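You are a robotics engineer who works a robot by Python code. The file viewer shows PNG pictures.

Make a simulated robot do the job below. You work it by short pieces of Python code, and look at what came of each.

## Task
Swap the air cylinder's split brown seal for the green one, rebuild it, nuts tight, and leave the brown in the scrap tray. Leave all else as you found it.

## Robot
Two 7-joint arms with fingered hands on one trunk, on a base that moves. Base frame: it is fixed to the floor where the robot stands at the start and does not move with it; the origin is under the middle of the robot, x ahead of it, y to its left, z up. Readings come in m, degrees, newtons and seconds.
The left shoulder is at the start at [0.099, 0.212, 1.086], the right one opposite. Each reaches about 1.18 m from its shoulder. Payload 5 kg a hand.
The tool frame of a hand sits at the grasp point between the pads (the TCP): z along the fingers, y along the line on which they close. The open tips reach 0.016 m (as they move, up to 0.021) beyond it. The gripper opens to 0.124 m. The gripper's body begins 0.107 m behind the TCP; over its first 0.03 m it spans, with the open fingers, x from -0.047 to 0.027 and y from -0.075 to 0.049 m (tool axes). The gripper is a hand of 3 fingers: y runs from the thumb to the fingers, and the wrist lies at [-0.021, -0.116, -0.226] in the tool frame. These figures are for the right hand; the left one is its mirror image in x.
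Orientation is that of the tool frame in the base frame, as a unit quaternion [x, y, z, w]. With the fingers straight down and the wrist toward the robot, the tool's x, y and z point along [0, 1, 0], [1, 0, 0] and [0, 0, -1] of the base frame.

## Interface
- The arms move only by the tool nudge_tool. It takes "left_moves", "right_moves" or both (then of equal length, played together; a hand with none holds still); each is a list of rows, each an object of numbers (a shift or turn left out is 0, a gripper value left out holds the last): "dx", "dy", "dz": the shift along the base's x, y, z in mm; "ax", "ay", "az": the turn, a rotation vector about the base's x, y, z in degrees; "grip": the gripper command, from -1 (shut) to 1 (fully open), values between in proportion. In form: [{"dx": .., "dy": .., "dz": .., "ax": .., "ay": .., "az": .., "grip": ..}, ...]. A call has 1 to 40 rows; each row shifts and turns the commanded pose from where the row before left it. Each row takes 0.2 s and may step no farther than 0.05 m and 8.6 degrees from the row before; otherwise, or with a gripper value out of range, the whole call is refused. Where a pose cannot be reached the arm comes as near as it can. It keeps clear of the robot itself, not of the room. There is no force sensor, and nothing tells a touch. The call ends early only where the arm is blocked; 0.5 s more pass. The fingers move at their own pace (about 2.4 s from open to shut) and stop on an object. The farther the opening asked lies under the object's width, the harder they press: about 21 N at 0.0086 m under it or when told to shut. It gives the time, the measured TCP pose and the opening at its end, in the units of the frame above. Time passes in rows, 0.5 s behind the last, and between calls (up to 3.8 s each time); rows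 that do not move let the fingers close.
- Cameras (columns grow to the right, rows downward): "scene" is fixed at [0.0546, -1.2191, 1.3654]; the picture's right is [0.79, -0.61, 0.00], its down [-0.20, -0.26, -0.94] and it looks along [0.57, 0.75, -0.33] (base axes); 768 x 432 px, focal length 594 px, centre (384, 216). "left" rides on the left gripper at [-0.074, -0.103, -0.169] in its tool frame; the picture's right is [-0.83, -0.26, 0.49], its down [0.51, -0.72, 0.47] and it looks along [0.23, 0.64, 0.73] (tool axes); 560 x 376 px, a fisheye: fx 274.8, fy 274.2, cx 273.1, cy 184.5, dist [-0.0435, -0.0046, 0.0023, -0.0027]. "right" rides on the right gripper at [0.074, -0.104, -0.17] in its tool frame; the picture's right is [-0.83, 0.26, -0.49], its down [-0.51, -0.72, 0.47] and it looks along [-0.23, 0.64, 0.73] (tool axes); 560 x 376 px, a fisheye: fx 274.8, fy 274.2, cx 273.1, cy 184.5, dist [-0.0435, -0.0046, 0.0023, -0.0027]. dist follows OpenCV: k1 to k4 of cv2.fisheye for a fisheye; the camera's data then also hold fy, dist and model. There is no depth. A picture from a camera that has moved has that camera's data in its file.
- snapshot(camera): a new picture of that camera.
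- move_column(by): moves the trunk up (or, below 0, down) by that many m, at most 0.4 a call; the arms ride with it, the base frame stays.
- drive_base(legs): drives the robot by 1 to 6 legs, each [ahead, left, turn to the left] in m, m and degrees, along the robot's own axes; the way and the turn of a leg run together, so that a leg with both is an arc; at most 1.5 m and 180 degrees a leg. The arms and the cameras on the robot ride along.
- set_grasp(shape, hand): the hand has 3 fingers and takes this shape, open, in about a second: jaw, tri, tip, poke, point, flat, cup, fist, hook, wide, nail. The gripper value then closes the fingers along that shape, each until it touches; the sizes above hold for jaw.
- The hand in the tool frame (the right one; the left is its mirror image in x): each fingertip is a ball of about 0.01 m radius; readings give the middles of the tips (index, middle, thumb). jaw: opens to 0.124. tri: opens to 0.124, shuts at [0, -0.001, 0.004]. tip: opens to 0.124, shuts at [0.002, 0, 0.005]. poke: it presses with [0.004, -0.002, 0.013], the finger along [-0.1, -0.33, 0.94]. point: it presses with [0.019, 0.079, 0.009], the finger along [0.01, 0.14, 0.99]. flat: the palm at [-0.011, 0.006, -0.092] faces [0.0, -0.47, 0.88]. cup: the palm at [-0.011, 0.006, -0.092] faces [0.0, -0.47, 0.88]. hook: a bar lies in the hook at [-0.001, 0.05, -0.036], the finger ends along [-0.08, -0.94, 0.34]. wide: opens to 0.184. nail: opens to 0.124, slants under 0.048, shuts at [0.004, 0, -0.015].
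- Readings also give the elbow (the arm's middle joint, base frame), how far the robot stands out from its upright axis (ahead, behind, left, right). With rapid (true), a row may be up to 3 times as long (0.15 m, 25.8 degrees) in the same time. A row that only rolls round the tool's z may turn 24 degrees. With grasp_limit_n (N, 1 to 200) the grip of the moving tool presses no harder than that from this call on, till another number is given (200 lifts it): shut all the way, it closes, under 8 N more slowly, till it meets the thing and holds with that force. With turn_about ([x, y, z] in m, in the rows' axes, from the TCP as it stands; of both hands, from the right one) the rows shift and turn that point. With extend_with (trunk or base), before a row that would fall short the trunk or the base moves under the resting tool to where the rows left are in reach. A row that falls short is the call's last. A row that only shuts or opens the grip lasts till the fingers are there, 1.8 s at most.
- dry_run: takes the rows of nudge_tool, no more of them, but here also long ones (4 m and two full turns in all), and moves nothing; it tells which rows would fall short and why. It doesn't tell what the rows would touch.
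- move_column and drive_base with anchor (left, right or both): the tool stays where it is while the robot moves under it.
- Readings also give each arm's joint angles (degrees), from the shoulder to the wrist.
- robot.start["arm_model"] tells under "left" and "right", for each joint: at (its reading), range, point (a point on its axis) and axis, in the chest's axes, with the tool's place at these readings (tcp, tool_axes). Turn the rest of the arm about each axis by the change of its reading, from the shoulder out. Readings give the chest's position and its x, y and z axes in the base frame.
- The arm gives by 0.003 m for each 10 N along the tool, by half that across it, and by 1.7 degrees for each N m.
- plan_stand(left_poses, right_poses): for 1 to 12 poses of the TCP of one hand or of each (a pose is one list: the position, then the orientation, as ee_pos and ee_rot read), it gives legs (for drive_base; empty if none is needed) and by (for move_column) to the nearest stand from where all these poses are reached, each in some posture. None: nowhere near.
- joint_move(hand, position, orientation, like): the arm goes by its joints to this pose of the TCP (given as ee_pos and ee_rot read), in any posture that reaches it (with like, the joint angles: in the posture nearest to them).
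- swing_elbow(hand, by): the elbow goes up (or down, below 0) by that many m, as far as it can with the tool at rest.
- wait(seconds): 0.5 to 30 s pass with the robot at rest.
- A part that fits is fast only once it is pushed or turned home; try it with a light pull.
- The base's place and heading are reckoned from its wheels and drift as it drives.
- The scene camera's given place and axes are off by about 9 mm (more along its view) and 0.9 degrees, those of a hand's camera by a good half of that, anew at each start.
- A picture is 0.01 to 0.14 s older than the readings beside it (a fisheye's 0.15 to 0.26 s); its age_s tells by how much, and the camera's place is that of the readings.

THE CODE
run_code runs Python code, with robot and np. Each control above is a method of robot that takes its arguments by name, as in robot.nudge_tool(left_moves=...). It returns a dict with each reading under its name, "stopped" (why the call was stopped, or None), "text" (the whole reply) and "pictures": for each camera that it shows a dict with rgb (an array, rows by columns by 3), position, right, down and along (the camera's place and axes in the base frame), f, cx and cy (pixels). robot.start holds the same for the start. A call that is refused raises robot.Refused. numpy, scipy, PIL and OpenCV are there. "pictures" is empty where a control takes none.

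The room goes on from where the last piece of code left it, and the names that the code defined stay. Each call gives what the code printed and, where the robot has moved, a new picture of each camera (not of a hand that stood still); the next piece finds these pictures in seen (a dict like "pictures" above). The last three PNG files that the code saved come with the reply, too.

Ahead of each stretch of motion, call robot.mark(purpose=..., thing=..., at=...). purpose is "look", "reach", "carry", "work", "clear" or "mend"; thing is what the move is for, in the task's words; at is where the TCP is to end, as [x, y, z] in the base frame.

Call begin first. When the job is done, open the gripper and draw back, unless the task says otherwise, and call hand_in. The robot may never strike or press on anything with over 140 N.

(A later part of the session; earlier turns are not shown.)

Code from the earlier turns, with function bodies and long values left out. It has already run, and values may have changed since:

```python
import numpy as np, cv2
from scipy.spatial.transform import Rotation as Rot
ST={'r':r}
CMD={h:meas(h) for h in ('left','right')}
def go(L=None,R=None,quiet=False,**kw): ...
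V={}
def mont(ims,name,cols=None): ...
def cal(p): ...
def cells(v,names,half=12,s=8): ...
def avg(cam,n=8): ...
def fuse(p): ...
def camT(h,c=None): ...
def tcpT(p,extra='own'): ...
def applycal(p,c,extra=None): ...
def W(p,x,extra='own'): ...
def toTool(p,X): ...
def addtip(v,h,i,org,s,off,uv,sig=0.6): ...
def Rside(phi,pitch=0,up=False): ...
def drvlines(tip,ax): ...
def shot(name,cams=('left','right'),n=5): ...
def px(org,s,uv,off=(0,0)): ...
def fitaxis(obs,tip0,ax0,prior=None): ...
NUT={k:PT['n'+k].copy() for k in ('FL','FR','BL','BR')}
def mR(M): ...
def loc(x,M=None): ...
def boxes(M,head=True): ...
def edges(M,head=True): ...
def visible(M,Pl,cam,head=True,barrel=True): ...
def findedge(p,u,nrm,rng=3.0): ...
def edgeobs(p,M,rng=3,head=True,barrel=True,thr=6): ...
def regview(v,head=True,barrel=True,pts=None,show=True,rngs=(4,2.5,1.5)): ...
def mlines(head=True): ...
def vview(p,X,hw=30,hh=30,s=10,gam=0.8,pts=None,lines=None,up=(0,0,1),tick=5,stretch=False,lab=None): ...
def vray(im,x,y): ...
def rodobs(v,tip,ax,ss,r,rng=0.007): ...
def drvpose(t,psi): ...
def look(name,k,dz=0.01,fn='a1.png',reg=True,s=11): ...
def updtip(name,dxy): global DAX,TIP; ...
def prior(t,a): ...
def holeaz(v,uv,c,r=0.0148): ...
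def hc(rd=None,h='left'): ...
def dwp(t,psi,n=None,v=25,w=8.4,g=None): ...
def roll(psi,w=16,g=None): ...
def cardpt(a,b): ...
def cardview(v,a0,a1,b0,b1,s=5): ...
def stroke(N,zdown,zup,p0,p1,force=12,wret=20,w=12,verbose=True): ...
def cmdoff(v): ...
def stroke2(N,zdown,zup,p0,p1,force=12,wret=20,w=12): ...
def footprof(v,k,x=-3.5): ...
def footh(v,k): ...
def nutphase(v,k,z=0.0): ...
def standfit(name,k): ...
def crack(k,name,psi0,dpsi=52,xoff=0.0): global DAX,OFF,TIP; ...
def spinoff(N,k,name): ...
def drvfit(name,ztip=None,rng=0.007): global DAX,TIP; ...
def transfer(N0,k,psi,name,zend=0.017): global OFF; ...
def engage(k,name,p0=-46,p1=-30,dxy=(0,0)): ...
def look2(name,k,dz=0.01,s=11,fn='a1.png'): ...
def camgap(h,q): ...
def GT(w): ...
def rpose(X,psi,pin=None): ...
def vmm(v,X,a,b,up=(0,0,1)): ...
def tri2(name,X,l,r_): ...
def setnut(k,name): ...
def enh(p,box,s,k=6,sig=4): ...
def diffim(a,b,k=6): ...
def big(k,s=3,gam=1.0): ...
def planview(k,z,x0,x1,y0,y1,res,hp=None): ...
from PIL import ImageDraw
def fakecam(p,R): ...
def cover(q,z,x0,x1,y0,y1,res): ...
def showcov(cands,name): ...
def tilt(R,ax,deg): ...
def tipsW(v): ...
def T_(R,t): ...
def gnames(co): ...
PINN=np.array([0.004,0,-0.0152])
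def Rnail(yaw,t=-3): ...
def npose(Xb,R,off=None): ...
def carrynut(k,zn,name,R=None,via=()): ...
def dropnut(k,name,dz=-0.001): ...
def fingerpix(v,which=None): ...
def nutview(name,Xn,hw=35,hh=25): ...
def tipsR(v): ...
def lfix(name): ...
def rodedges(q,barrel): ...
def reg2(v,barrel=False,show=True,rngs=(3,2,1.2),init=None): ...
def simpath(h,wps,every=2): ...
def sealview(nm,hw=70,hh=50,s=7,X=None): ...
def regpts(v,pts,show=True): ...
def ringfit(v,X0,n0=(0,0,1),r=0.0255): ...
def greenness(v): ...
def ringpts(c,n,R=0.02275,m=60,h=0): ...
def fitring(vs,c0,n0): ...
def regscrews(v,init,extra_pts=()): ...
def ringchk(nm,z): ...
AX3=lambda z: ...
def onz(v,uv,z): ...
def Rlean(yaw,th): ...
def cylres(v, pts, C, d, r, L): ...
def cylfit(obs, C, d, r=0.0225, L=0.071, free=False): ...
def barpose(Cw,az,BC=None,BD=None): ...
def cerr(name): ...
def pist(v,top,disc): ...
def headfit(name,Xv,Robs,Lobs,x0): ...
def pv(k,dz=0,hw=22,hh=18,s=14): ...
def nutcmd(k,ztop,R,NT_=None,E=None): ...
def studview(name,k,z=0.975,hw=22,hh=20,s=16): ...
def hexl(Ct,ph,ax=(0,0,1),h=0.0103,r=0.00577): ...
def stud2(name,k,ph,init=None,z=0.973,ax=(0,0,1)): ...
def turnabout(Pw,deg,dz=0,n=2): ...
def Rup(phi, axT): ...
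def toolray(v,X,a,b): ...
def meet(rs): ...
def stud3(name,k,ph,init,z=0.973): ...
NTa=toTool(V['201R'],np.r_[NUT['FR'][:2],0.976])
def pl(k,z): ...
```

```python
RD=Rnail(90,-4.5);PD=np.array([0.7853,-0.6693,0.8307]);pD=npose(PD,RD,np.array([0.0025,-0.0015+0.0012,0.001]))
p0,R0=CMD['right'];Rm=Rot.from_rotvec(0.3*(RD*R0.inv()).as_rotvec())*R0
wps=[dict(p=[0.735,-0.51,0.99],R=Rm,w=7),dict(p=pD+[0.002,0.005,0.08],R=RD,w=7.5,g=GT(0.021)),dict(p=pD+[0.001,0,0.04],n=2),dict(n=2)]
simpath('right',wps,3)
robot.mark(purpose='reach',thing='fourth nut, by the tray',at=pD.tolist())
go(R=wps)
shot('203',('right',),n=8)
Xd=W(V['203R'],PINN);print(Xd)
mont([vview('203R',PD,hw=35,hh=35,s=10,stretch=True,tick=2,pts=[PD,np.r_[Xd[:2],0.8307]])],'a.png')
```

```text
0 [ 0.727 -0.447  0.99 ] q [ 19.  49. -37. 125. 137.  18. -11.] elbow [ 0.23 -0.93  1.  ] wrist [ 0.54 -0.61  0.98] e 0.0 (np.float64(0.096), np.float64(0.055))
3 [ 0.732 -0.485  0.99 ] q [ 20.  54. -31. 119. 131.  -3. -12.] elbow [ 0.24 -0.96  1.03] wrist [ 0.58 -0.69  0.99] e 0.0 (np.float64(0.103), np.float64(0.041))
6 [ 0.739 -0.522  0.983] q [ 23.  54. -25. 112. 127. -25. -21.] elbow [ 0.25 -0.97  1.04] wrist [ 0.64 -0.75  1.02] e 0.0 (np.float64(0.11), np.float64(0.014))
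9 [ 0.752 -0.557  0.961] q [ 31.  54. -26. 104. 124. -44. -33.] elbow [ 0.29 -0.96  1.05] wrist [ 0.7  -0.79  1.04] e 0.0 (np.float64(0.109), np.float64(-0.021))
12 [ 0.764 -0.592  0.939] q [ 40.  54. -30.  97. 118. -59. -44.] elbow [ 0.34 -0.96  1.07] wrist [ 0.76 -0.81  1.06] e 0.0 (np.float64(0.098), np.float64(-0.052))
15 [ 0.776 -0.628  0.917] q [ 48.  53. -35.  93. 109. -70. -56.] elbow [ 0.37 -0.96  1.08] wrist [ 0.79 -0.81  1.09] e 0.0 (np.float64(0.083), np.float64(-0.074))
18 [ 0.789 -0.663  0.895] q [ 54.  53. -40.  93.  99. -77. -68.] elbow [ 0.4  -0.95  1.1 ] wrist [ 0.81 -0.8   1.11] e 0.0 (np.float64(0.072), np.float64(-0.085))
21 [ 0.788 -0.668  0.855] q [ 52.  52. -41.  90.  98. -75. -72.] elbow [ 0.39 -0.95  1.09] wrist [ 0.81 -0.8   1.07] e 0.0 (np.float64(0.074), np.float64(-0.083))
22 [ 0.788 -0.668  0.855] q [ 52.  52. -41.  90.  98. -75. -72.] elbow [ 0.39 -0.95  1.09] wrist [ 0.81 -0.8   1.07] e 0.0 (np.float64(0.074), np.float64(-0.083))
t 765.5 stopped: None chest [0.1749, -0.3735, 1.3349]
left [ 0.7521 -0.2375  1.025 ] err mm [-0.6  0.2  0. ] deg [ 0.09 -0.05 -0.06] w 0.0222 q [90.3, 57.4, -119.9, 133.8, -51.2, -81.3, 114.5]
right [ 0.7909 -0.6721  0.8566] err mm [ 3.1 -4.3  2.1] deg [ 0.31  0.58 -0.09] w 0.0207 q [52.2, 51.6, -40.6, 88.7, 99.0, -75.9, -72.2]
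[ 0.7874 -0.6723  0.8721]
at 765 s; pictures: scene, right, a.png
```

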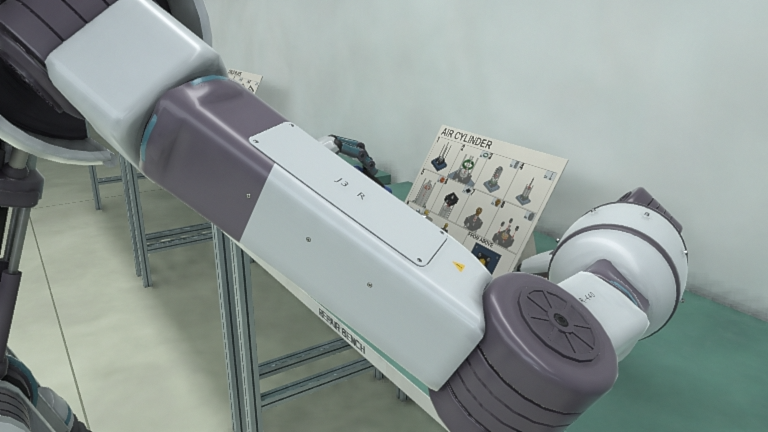

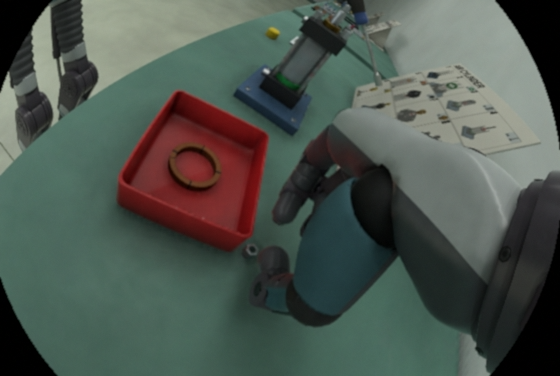

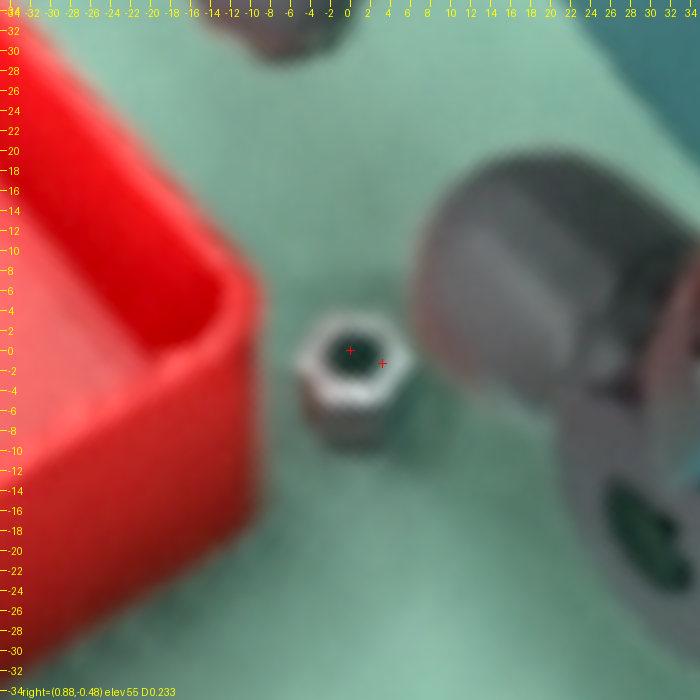

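```python
go(R=[dict(d=[-0.002,0.0028,-0.005],n=1),dict(d=[0,0,-0.033],n=4),dict(n=2)])
shot('204',('right',),n=8)
Xd=W(V['204R'],PINN);print(Xd)
mont([pv('204R',0.8307-Xd[2],hw=26,hh=22,s=12),pv('185R',hw=26,hh=22,s=12)],'a.png')
```

```text
t 766.9 stopped: None chest [0.175, -0.3735, 1.3349]
left [ 0.7523 -0.2376  1.0252] err mm [-0.4  0.1  0.2] deg [ 0.09 -0.05 -0.06] w 0.0222 q [90.3, 57.4, -119.9, 133.8, -51.2, -81.3, 114.5]
right [ 0.7886 -0.6686  0.8198] err mm [ 2.8 -3.6  3.3] deg [ 0.31  0.58 -0.09] w 0.0207 q [50.3, 50.1, -41.1, 86.5, 97.8, -74.2, -74.6]
[ 0.7851 -0.6694  0.8354]
at 767 s; pictures: scene, right, a.png
```

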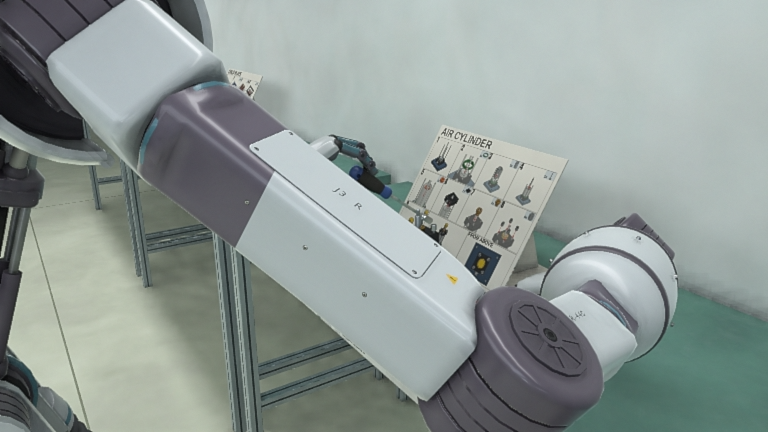

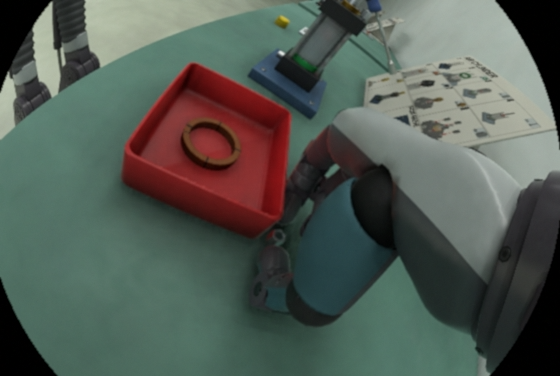

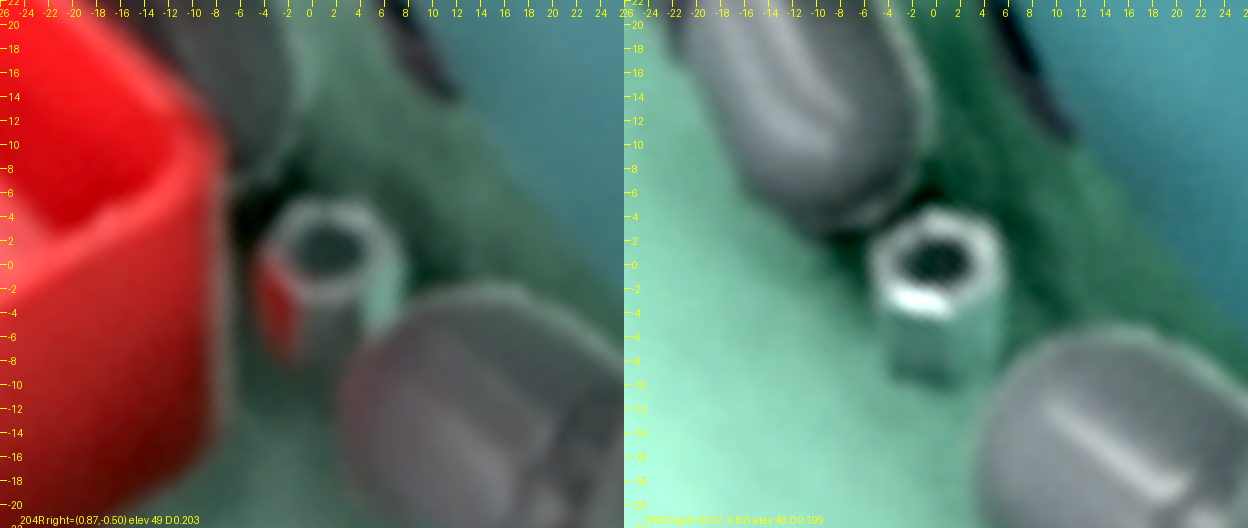

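```python
go(R=[dict(d=[0.001,0.0003,-0.0046],n=2),dict(n=1)])
go(R=[dict(n=1,g=-1),dict(n=2)],grasp_limit_n=5)
print(ST['r']['right_fingertips'])
robot.mark(purpose='carry',thing='fourth nut, to the front left stud',at=[0.731,-0.392,0.961])
go(R=[dict(d=[0.001,0,0.024],n=3),dict(d=[0.003,0,0.02],n=2),dict(n=1)])
print(ST['r']['right_fingertips'])
shot('205',('right',),n=6)
mont([pv('205R'),pv('178R')],'a.png')
```

```text
t 768.0 stopped: None chest [0.1748, -0.3734, 1.3349]
left [ 0.7521 -0.2375  1.0247] err mm [-0.6  0.2 -0.3] deg [ 0.09 -0.05 -0.06] w 0.0222 q [90.3, 57.4, -119.9, 133.8, -51.2, -81.3, 114.5]
right [ 0.7895 -0.6679  0.8148] err mm [ 2.7 -3.2  2.9] deg [ 0.2   0.46 -0.1 ] w 0.0219 q [50.3, 49.8, -41.2, 86.0, 97.6, -74.1, -75.0]
t 769.8 stopped: None chest [0.1748, -0.3735, 1.3349]
left [ 0.7521 -0.2375  1.0252] err mm [-0.6  0.2  0.2] deg [ 0.09 -0.05 -0.06] w 0.0224 q [90.3, 57.4, -119.9, 133.8, -51.2, -81.3, 114.5]
right [ 0.7884 -0.6693  0.8152] err mm [ 1.6 -4.6  3.3] deg [ 0.31  0.58 -0.09] w 0.0064 q [50.2, 49.8, -41.2, 85.9, 97.7, -74.1, -75.1]
[[0.0048, 0.0111, -0.0153], [-0.0125, -0.0039, -0.0679], [0.0029, -0.0159, -0.0173]]
t 771.2 stopped: None chest [0.1749, -0.3734, 1.3349]
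left [ 0.7522 -0.2375  1.025 ] err mm [-0.5  0.2  0. ] deg [ 0.09 -0.05 -0.06] w 0.0224 q [90.3, 57.4, -119.9, 133.8, -51.2, -81.3, 114.5]
right [ 0.7934 -0.6675  0.8598] err mm [ 2.6 -2.8  3.9] deg [ 0.31  0.47 -0.21] w 0.0059 q [52.2, 51.0, -40.0, 88.8, 98.3, -76.3, -71.6]
[[0.0048, 0.0111, -0.0153], [-0.014, -0.003, -0.0692], [0.0029, -0.0159, -0.0173]]
at 771 s; pictures: scene, right, a.png
```

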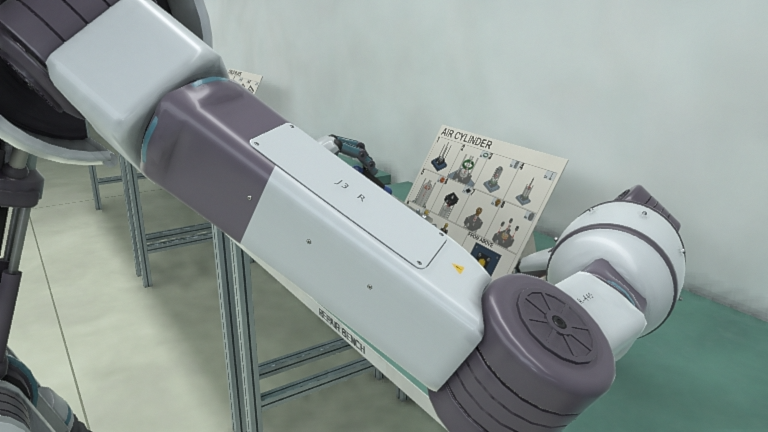

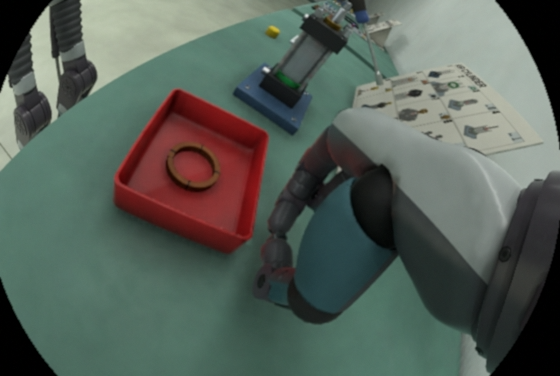

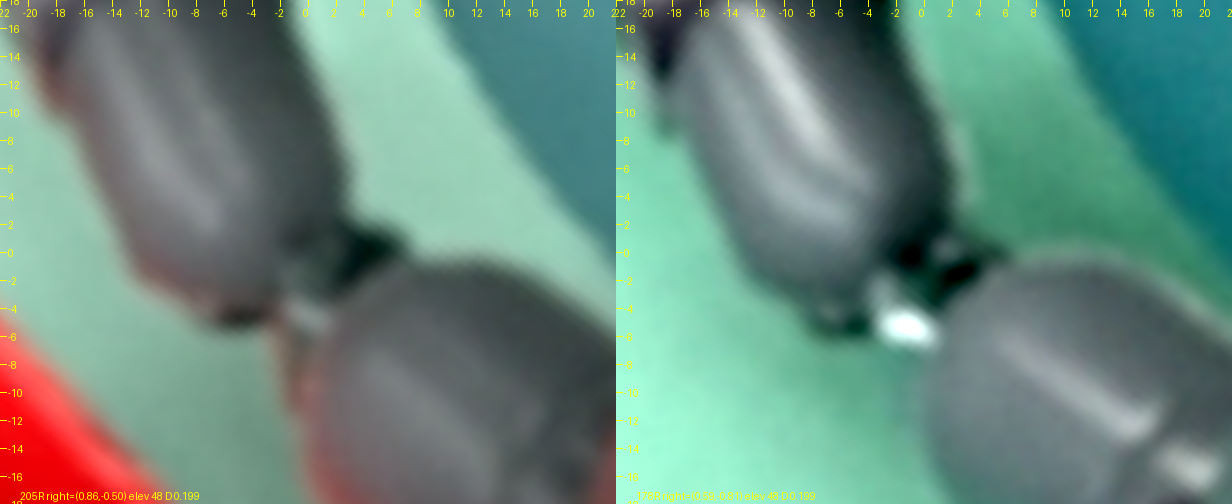

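```python
NT=np.array([0.0025,-0.0032,-0.0144]);EC=np.array([0.0038,0.0008,0.002])
RS=Rnail(58,-4.5);pS=nutcmd('FL',0.9845,RS)
wps=[dict(p=[0.78,-0.63,0.92],v=30),dict(p=[0.725,-0.49,1.012],R=Rnail(66,-4.5),v=32),dict(p=pS+[-0.004,-0.002,0.036],R=RS,v=28),dict(p=pS+[0,0,0.004],n=3),dict(p=pS,n=2),dict(n=2)]
simpath('right',wps,4)
go(R=wps)
print(ST['r']['right_fingertips'])
Nn=stud2('206','FL',58+6,z=0.975)
```

```text
0 [ 0.787 -0.653  0.877] q [ 52.  52. -40.  92.  98. -76. -69.] elbow [ 0.4  -0.95  1.09] wrist [ 0.81 -0.79  1.09] e 0.0 (np.float64(0.073), np.float64(-0.084))
4 [ 0.762 -0.583  0.951] q [ 54.  53. -40. 107.  93. -71. -47.] elbow [ 0.4  -0.96  1.1 ] wrist [ 0.76 -0.72  1.17] e 0.0 (np.float64(0.087), np.float64(-0.069))
8 [ 0.725 -0.49   1.012] q [ 57.  51. -42. 122.  75. -68. -12.] elbow [ 0.42 -0.94  1.1 ] wrist [ 0.69 -0.62  1.23] e 0.0 (np.float64(0.108), np.float64(-0.027))
12 [ 0.727 -0.389  1.004] q [ 59.  40. -48. 124.  58. -72.   6.] elbow [ 0.47 -0.87  1.06] wrist [ 0.67 -0.51  1.22] e 0.0 (np.float64(0.111), np.float64(-0.002))
16 [ 0.731 -0.387  0.97 ] q [ 57.  39. -49. 122.  56. -69.   5.] elbow [ 0.46 -0.87  1.05] wrist [ 0.68 -0.51  1.19] e 0.0 (np.float64(0.111), np.float64(-0.001))
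19 [ 0.731 -0.387  0.968] q [ 57.  39. -49. 122.  56. -69.   4.] elbow [ 0.46 -0.87  1.05] wrist [ 0.68 -0.51  1.18] e 0.0 (np.float64(0.111), np.float64(-0.001))
t 775.3 stopped: None chest [0.1746, -0.3734, 1.3355]
left [ 0.7522 -0.2375  1.025 ] err mm [-0.5  0.2  0. ] deg [ 0.09 -0.05 -0.06] w 0.022 q [90.2, 57.3, -119.9, 133.7, -51.2, -81.3, 114.5]
right [ 0.7331 -0.3903  0.9708] err mm [ 2.5 -3.3  2.4] deg [ 0.49 -0.05  0.07] w 0.0059 q [56.5, 39.8, -48.8, 121.3, 56.7, -68.4, 3.7]
[[0.0048, 0.0111, -0.0153], [-0.014, -0.003, -0.0692], [0.0029, -0.0159, -0.0173]]
206L n 101 med|r| 0.25 E [-0.5  1.3  1.8] [-0.07  0.06 -0.04]
206R n 72 med|r| 0.31 E [ 1.4  3.8 -0.9] [ 0.05 -0.04  0.02]
nut top - stud xy [-0.2 -0.3] z 0.9838 cerr [0.0036 0.0006 0.0013]
at 775 s; pictures: scene, right, a.png
```

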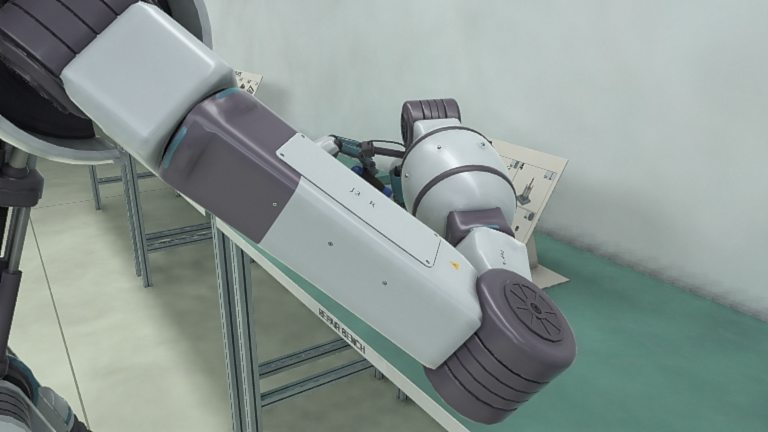

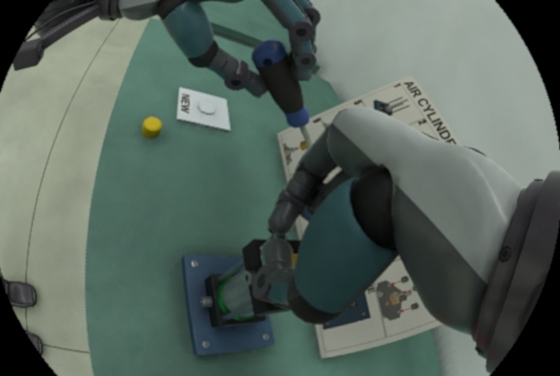

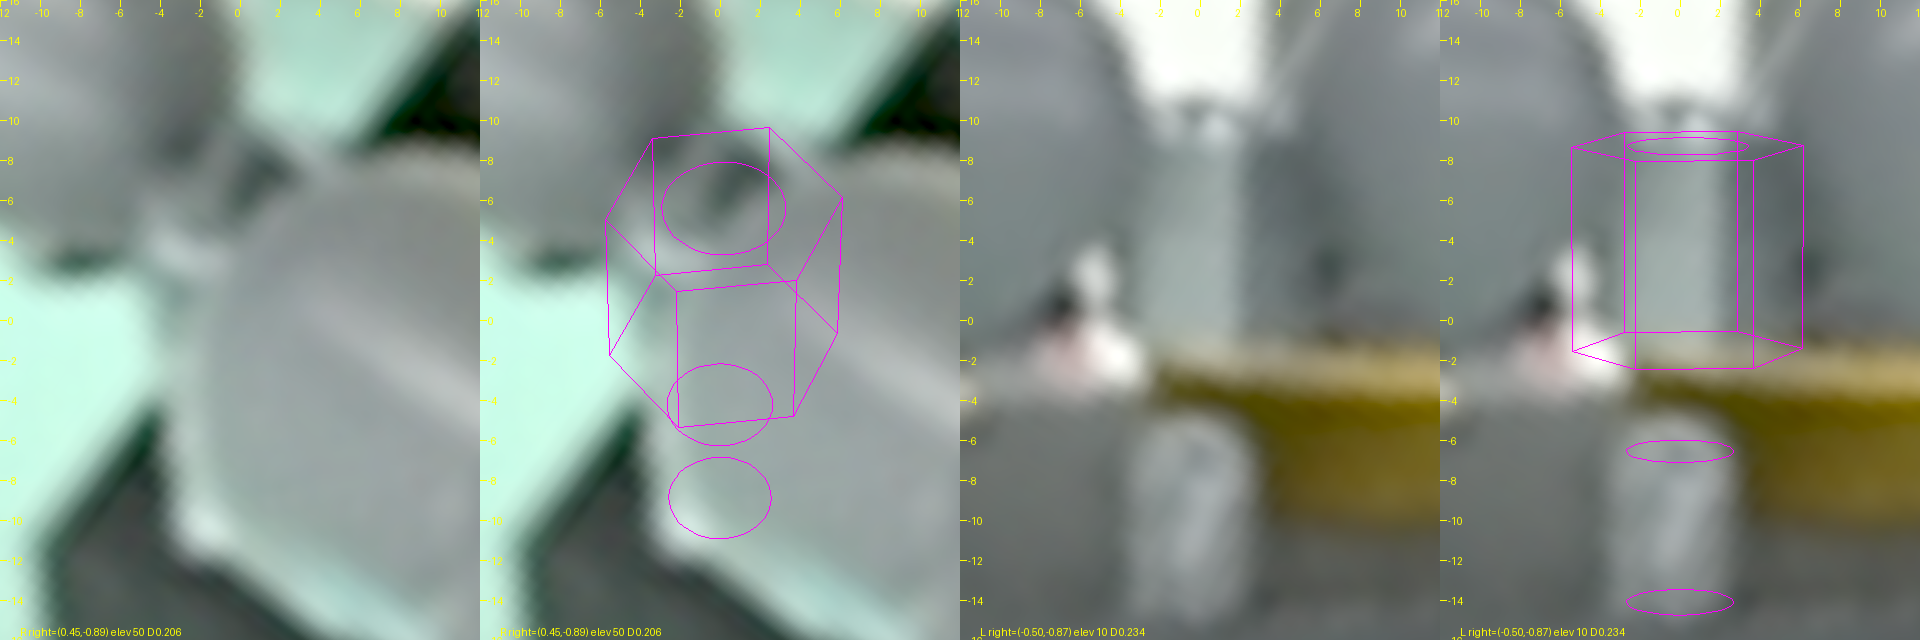

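```python
NT=toTool(V['206R'],Nn+[0.0002,-0.0003,0.0011])
go(R=[dict(d=[0,0.001,-0.003],n=2),dict(n=2)])
Nn=stud2('207','FL',58+6,'206',z=0.973)
```

```text
t 776.3 stopped: None chest [0.1745, -0.3736, 1.3355]
left [ 0.7521 -0.2377  1.025 ] err mm [-0.6  0.   0. ] deg [ 0.09 -0.05 -0.06] w 0.022 q [90.2, 57.3, -119.9, 133.7, -51.2, -81.3, 114.5]
right [ 0.7337 -0.3875  0.9669] err mm [ 3.1 -1.5  1.5] deg [ 0.49 -0.05  0.07] w 0.0053 q [56.3, 39.7, -48.9, 121.2, 56.4, -68.3, 3.7]
207L n 95 med|r| 0.26 E [-0.5  1.5  1.7] [-0.08  0.05 -0.03]
207R n 75 med|r| 0.37 E [ 0.5  3.4 -0.7] [ 0.07 -0.02  0.03]
nut top - stud xy [0.1 1.3] z 0.9822 cerr [0.0037 0.0015 0.0016]
at 776 s; pictures: scene, a.png
```

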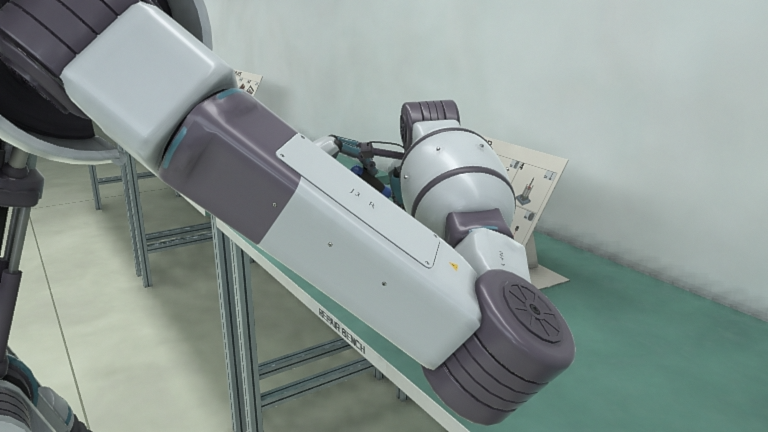

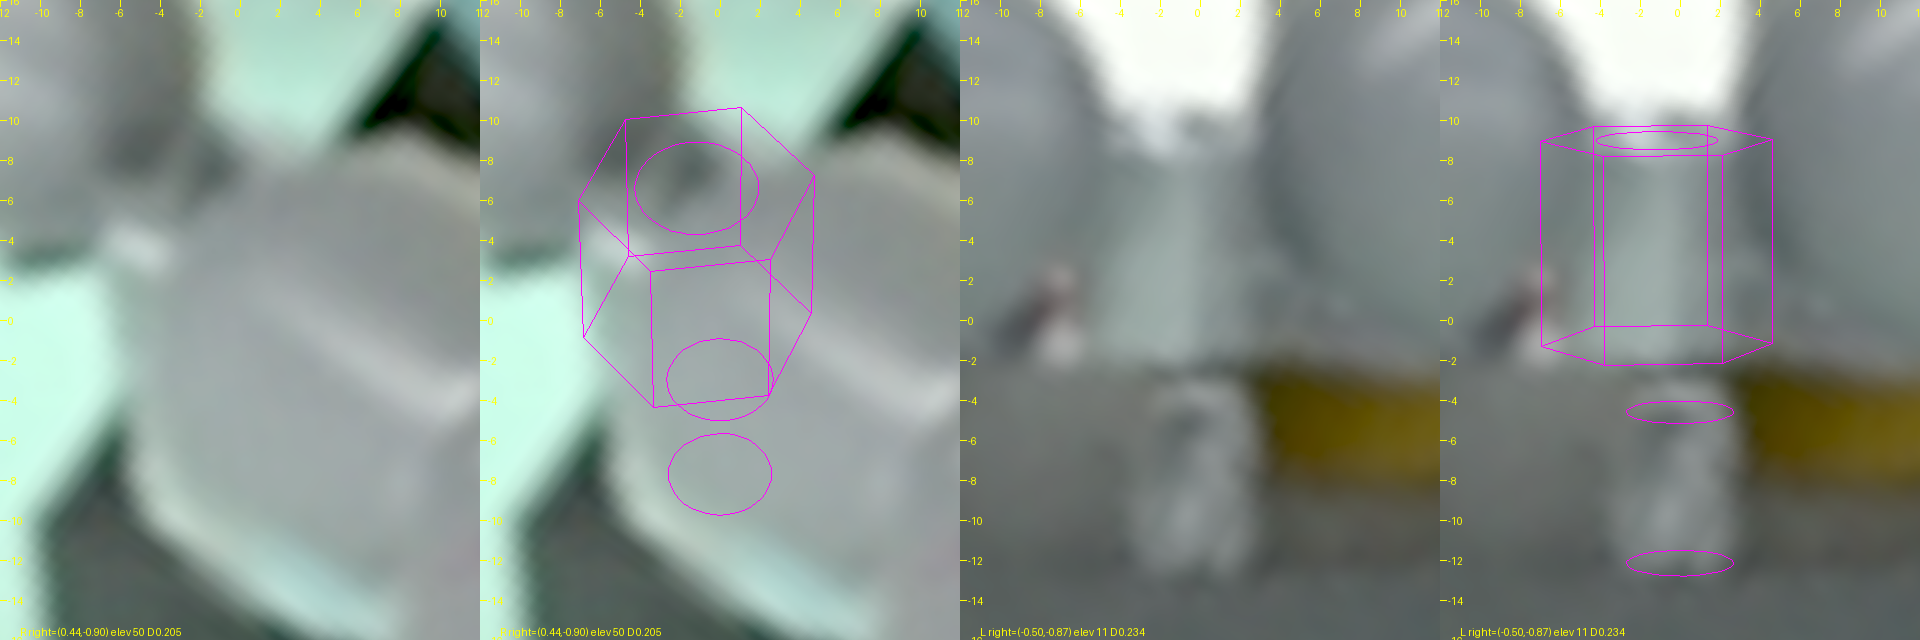

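```python
go(R=[dict(d=[0,-0.0007,-0.0008],n=1),dict(d=[0,0,-0.0045],n=3),dict(n=2)])
Nn=stud2('208','FL',58+6,'207',z=0.971)
```

```text
t 777.8 stopped: None chest [0.1746, -0.3735, 1.3355]
left [ 0.7522 -0.2376  1.025 ] err mm [-0.5  0.1  0. ] deg [ 0.09 -0.05 -0.06] w 0.022 q [90.2, 57.3, -119.9, 133.7, -51.2, -81.3, 114.5]
right [ 0.7326 -0.3876  0.9615] err mm [ 2.  -0.9  1.4] deg [ 0.49 -0.05  0.07] w 0.0053 q [55.9, 39.8, -49.0, 121.0, 56.1, -67.8, 3.4]
208L n 96 med|r| 0.3 E [-0.1  1.2  1.4] [-0.08  0.08 -0.01]
208R n 78 med|r| 0.34 E [ 1.2  3.1 -1.1] [ 0.06 -0.02  0.02]
nut top - stud xy [-0.   0.5] z 0.9762 cerr [0.0036 0.0014 0.001 ]
at 778 s; pictures: scene, right, a.png
```

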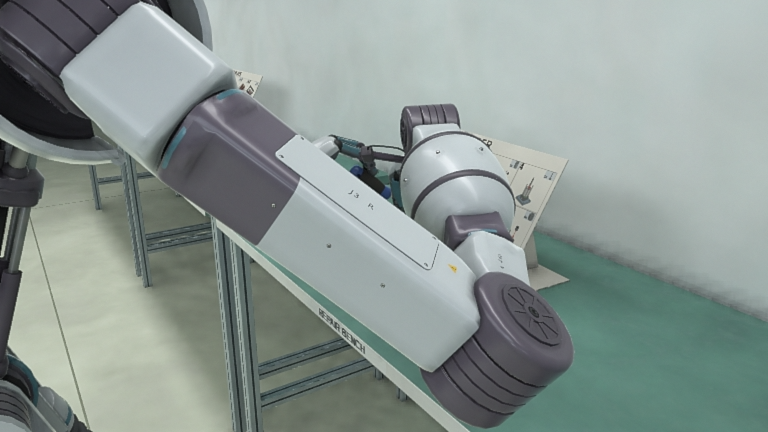

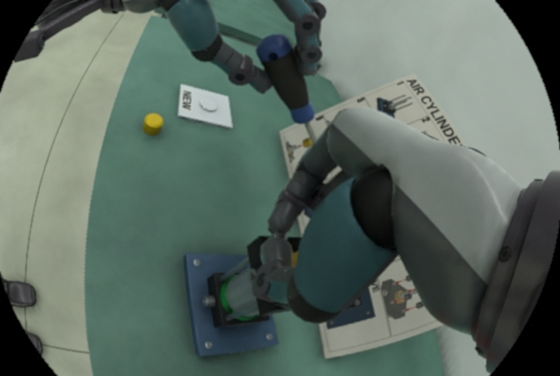

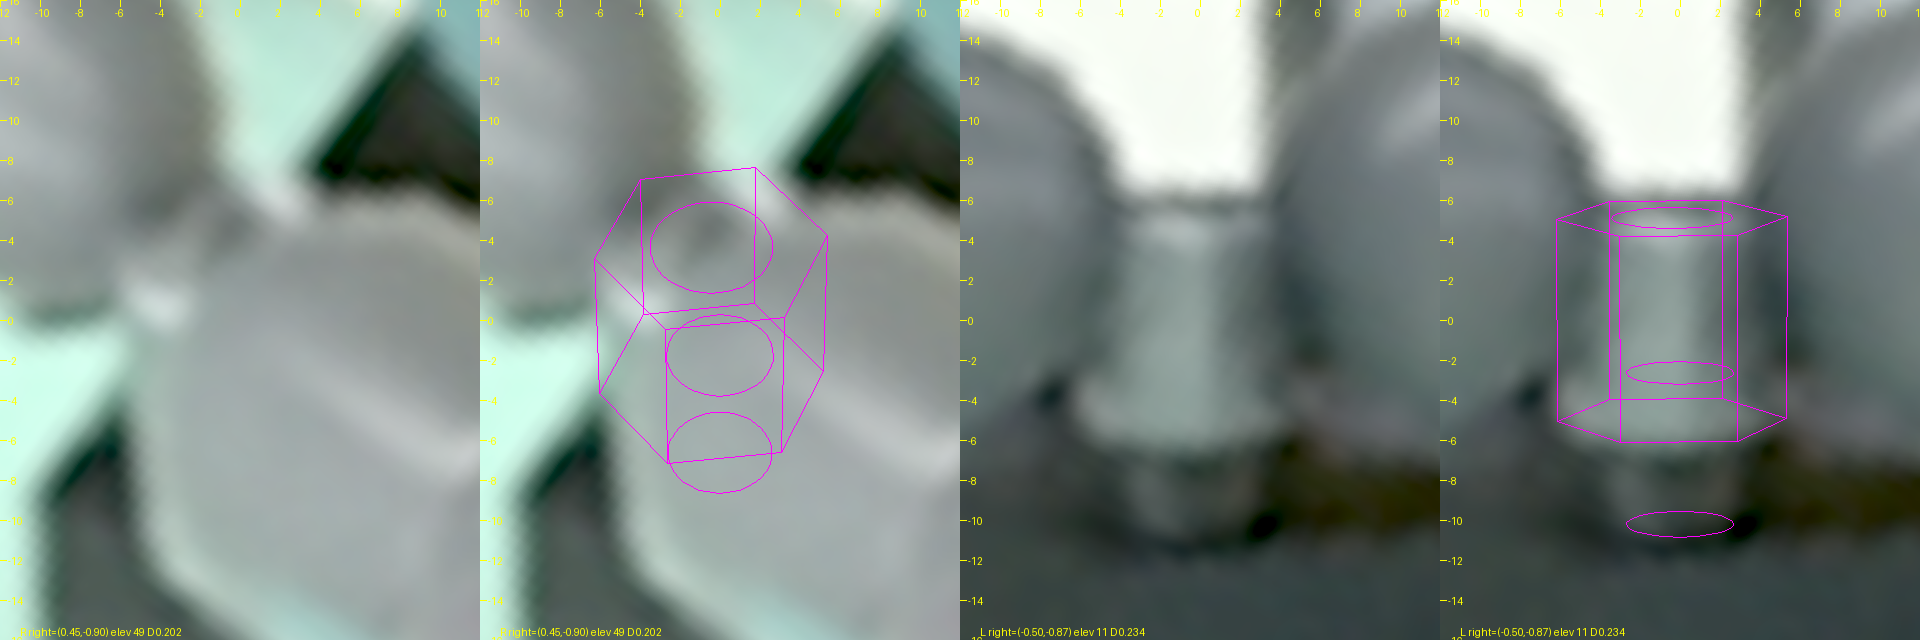

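```python
robot.mark(purpose='work',thing='fourth nut, start it on the thread',at=CMD['right'][0].tolist())
go(R=[turnabout(NT,-2,-0.001,1)],quiet=True)
go(R=[turnabout(NT,-16,-0.0002,3),dict(n=1)],quiet=True)
go(R=[dict(n=1,g=GT(0.022))])
shot('209',('right','left'),n=8);regview('209L');V['209R']['extra']=V['208R']['extra'].copy();regview('209R')
robot.mark(purpose='clear',thing='fourth nut',at=(CMD['right'][0]+[-0.01,-0.01,0.05]).tolist())
go(R=[dict(d=[0,0,0.016],n=2),dict(d=[-0.008,0,0.034],n=2)])
shot('210',('right','left'),n=8);regview('210L');V['210R']['extra']=V['208R']['extra'].copy();regview('210R')
mont([vview('210L',NUT[k]+[0,0,0.001],hw=12,hh=14,s=18,stretch=True,tick=2,lab=k) for k in('FL','FR','BR','BL')]+[vview(v,NUT[k]+[0,0,0.001],hw=12,hh=14,s=18,stretch=True,tick=2,lab=k) for v,k in(('209R','FL'),('210R','FR'),('189R','BR'),('189R','BL'))],'a.png',4)
```

```text
t 781.2 stopped: None chest [0.1743, -0.3734, 1.3355]
left [ 0.7521 -0.2373  1.025 ] err mm [-0.6  0.4  0. ] deg [ 0.03  0.02 -0.1 ] w 0.0234 q [90.2, 57.3, -119.9, 133.7, -51.2, -81.3, 114.6]
right [ 0.7347 -0.3902  0.9611] err mm [ 3.5 -2.1  2.2] deg [ 0.39 -0.36  0.05] w 0.0228 q [52.5, 37.5, -48.0, 125.5, 39.1, -74.3, 23.5]
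209L n 88 med|r| 0.23 E [0.1 0.9 0.9] [-0.07  0.01 -0.01]
209R n 80 med|r| 0.37 E [ 1.3  2.4 -1.1] [-0.06 -0.08  0.03]
t 782.4 stopped: None chest [0.1745, -0.3732, 1.3356]
left [ 0.7523 -0.2371  1.0248] err mm [-0.4  0.6 -0.2] deg [ 0.03  0.02 -0.1 ] w 0.0234 q [90.2, 57.3, -119.9, 133.7, -51.3, -81.3, 114.6]
right [ 0.7264 -0.3915  1.0105] err mm [ 3.2 -3.4  1.6] deg [ 0.49 -0.41  0.05] w 0.0228 q [55.8, 37.2, -46.1, 128.6, 42.5, -79.4, 25.4]
210L n 93 med|r| 0.23 E [-0.4  1.   1.8] [-0.09  0.04 -0.03]
210R n 76 med|r| 0.37 E [-0.1  1.1 -1.6] [ 0.   -0.12  0.  ]
at 782 s; pictures: scene, right, a.png
```

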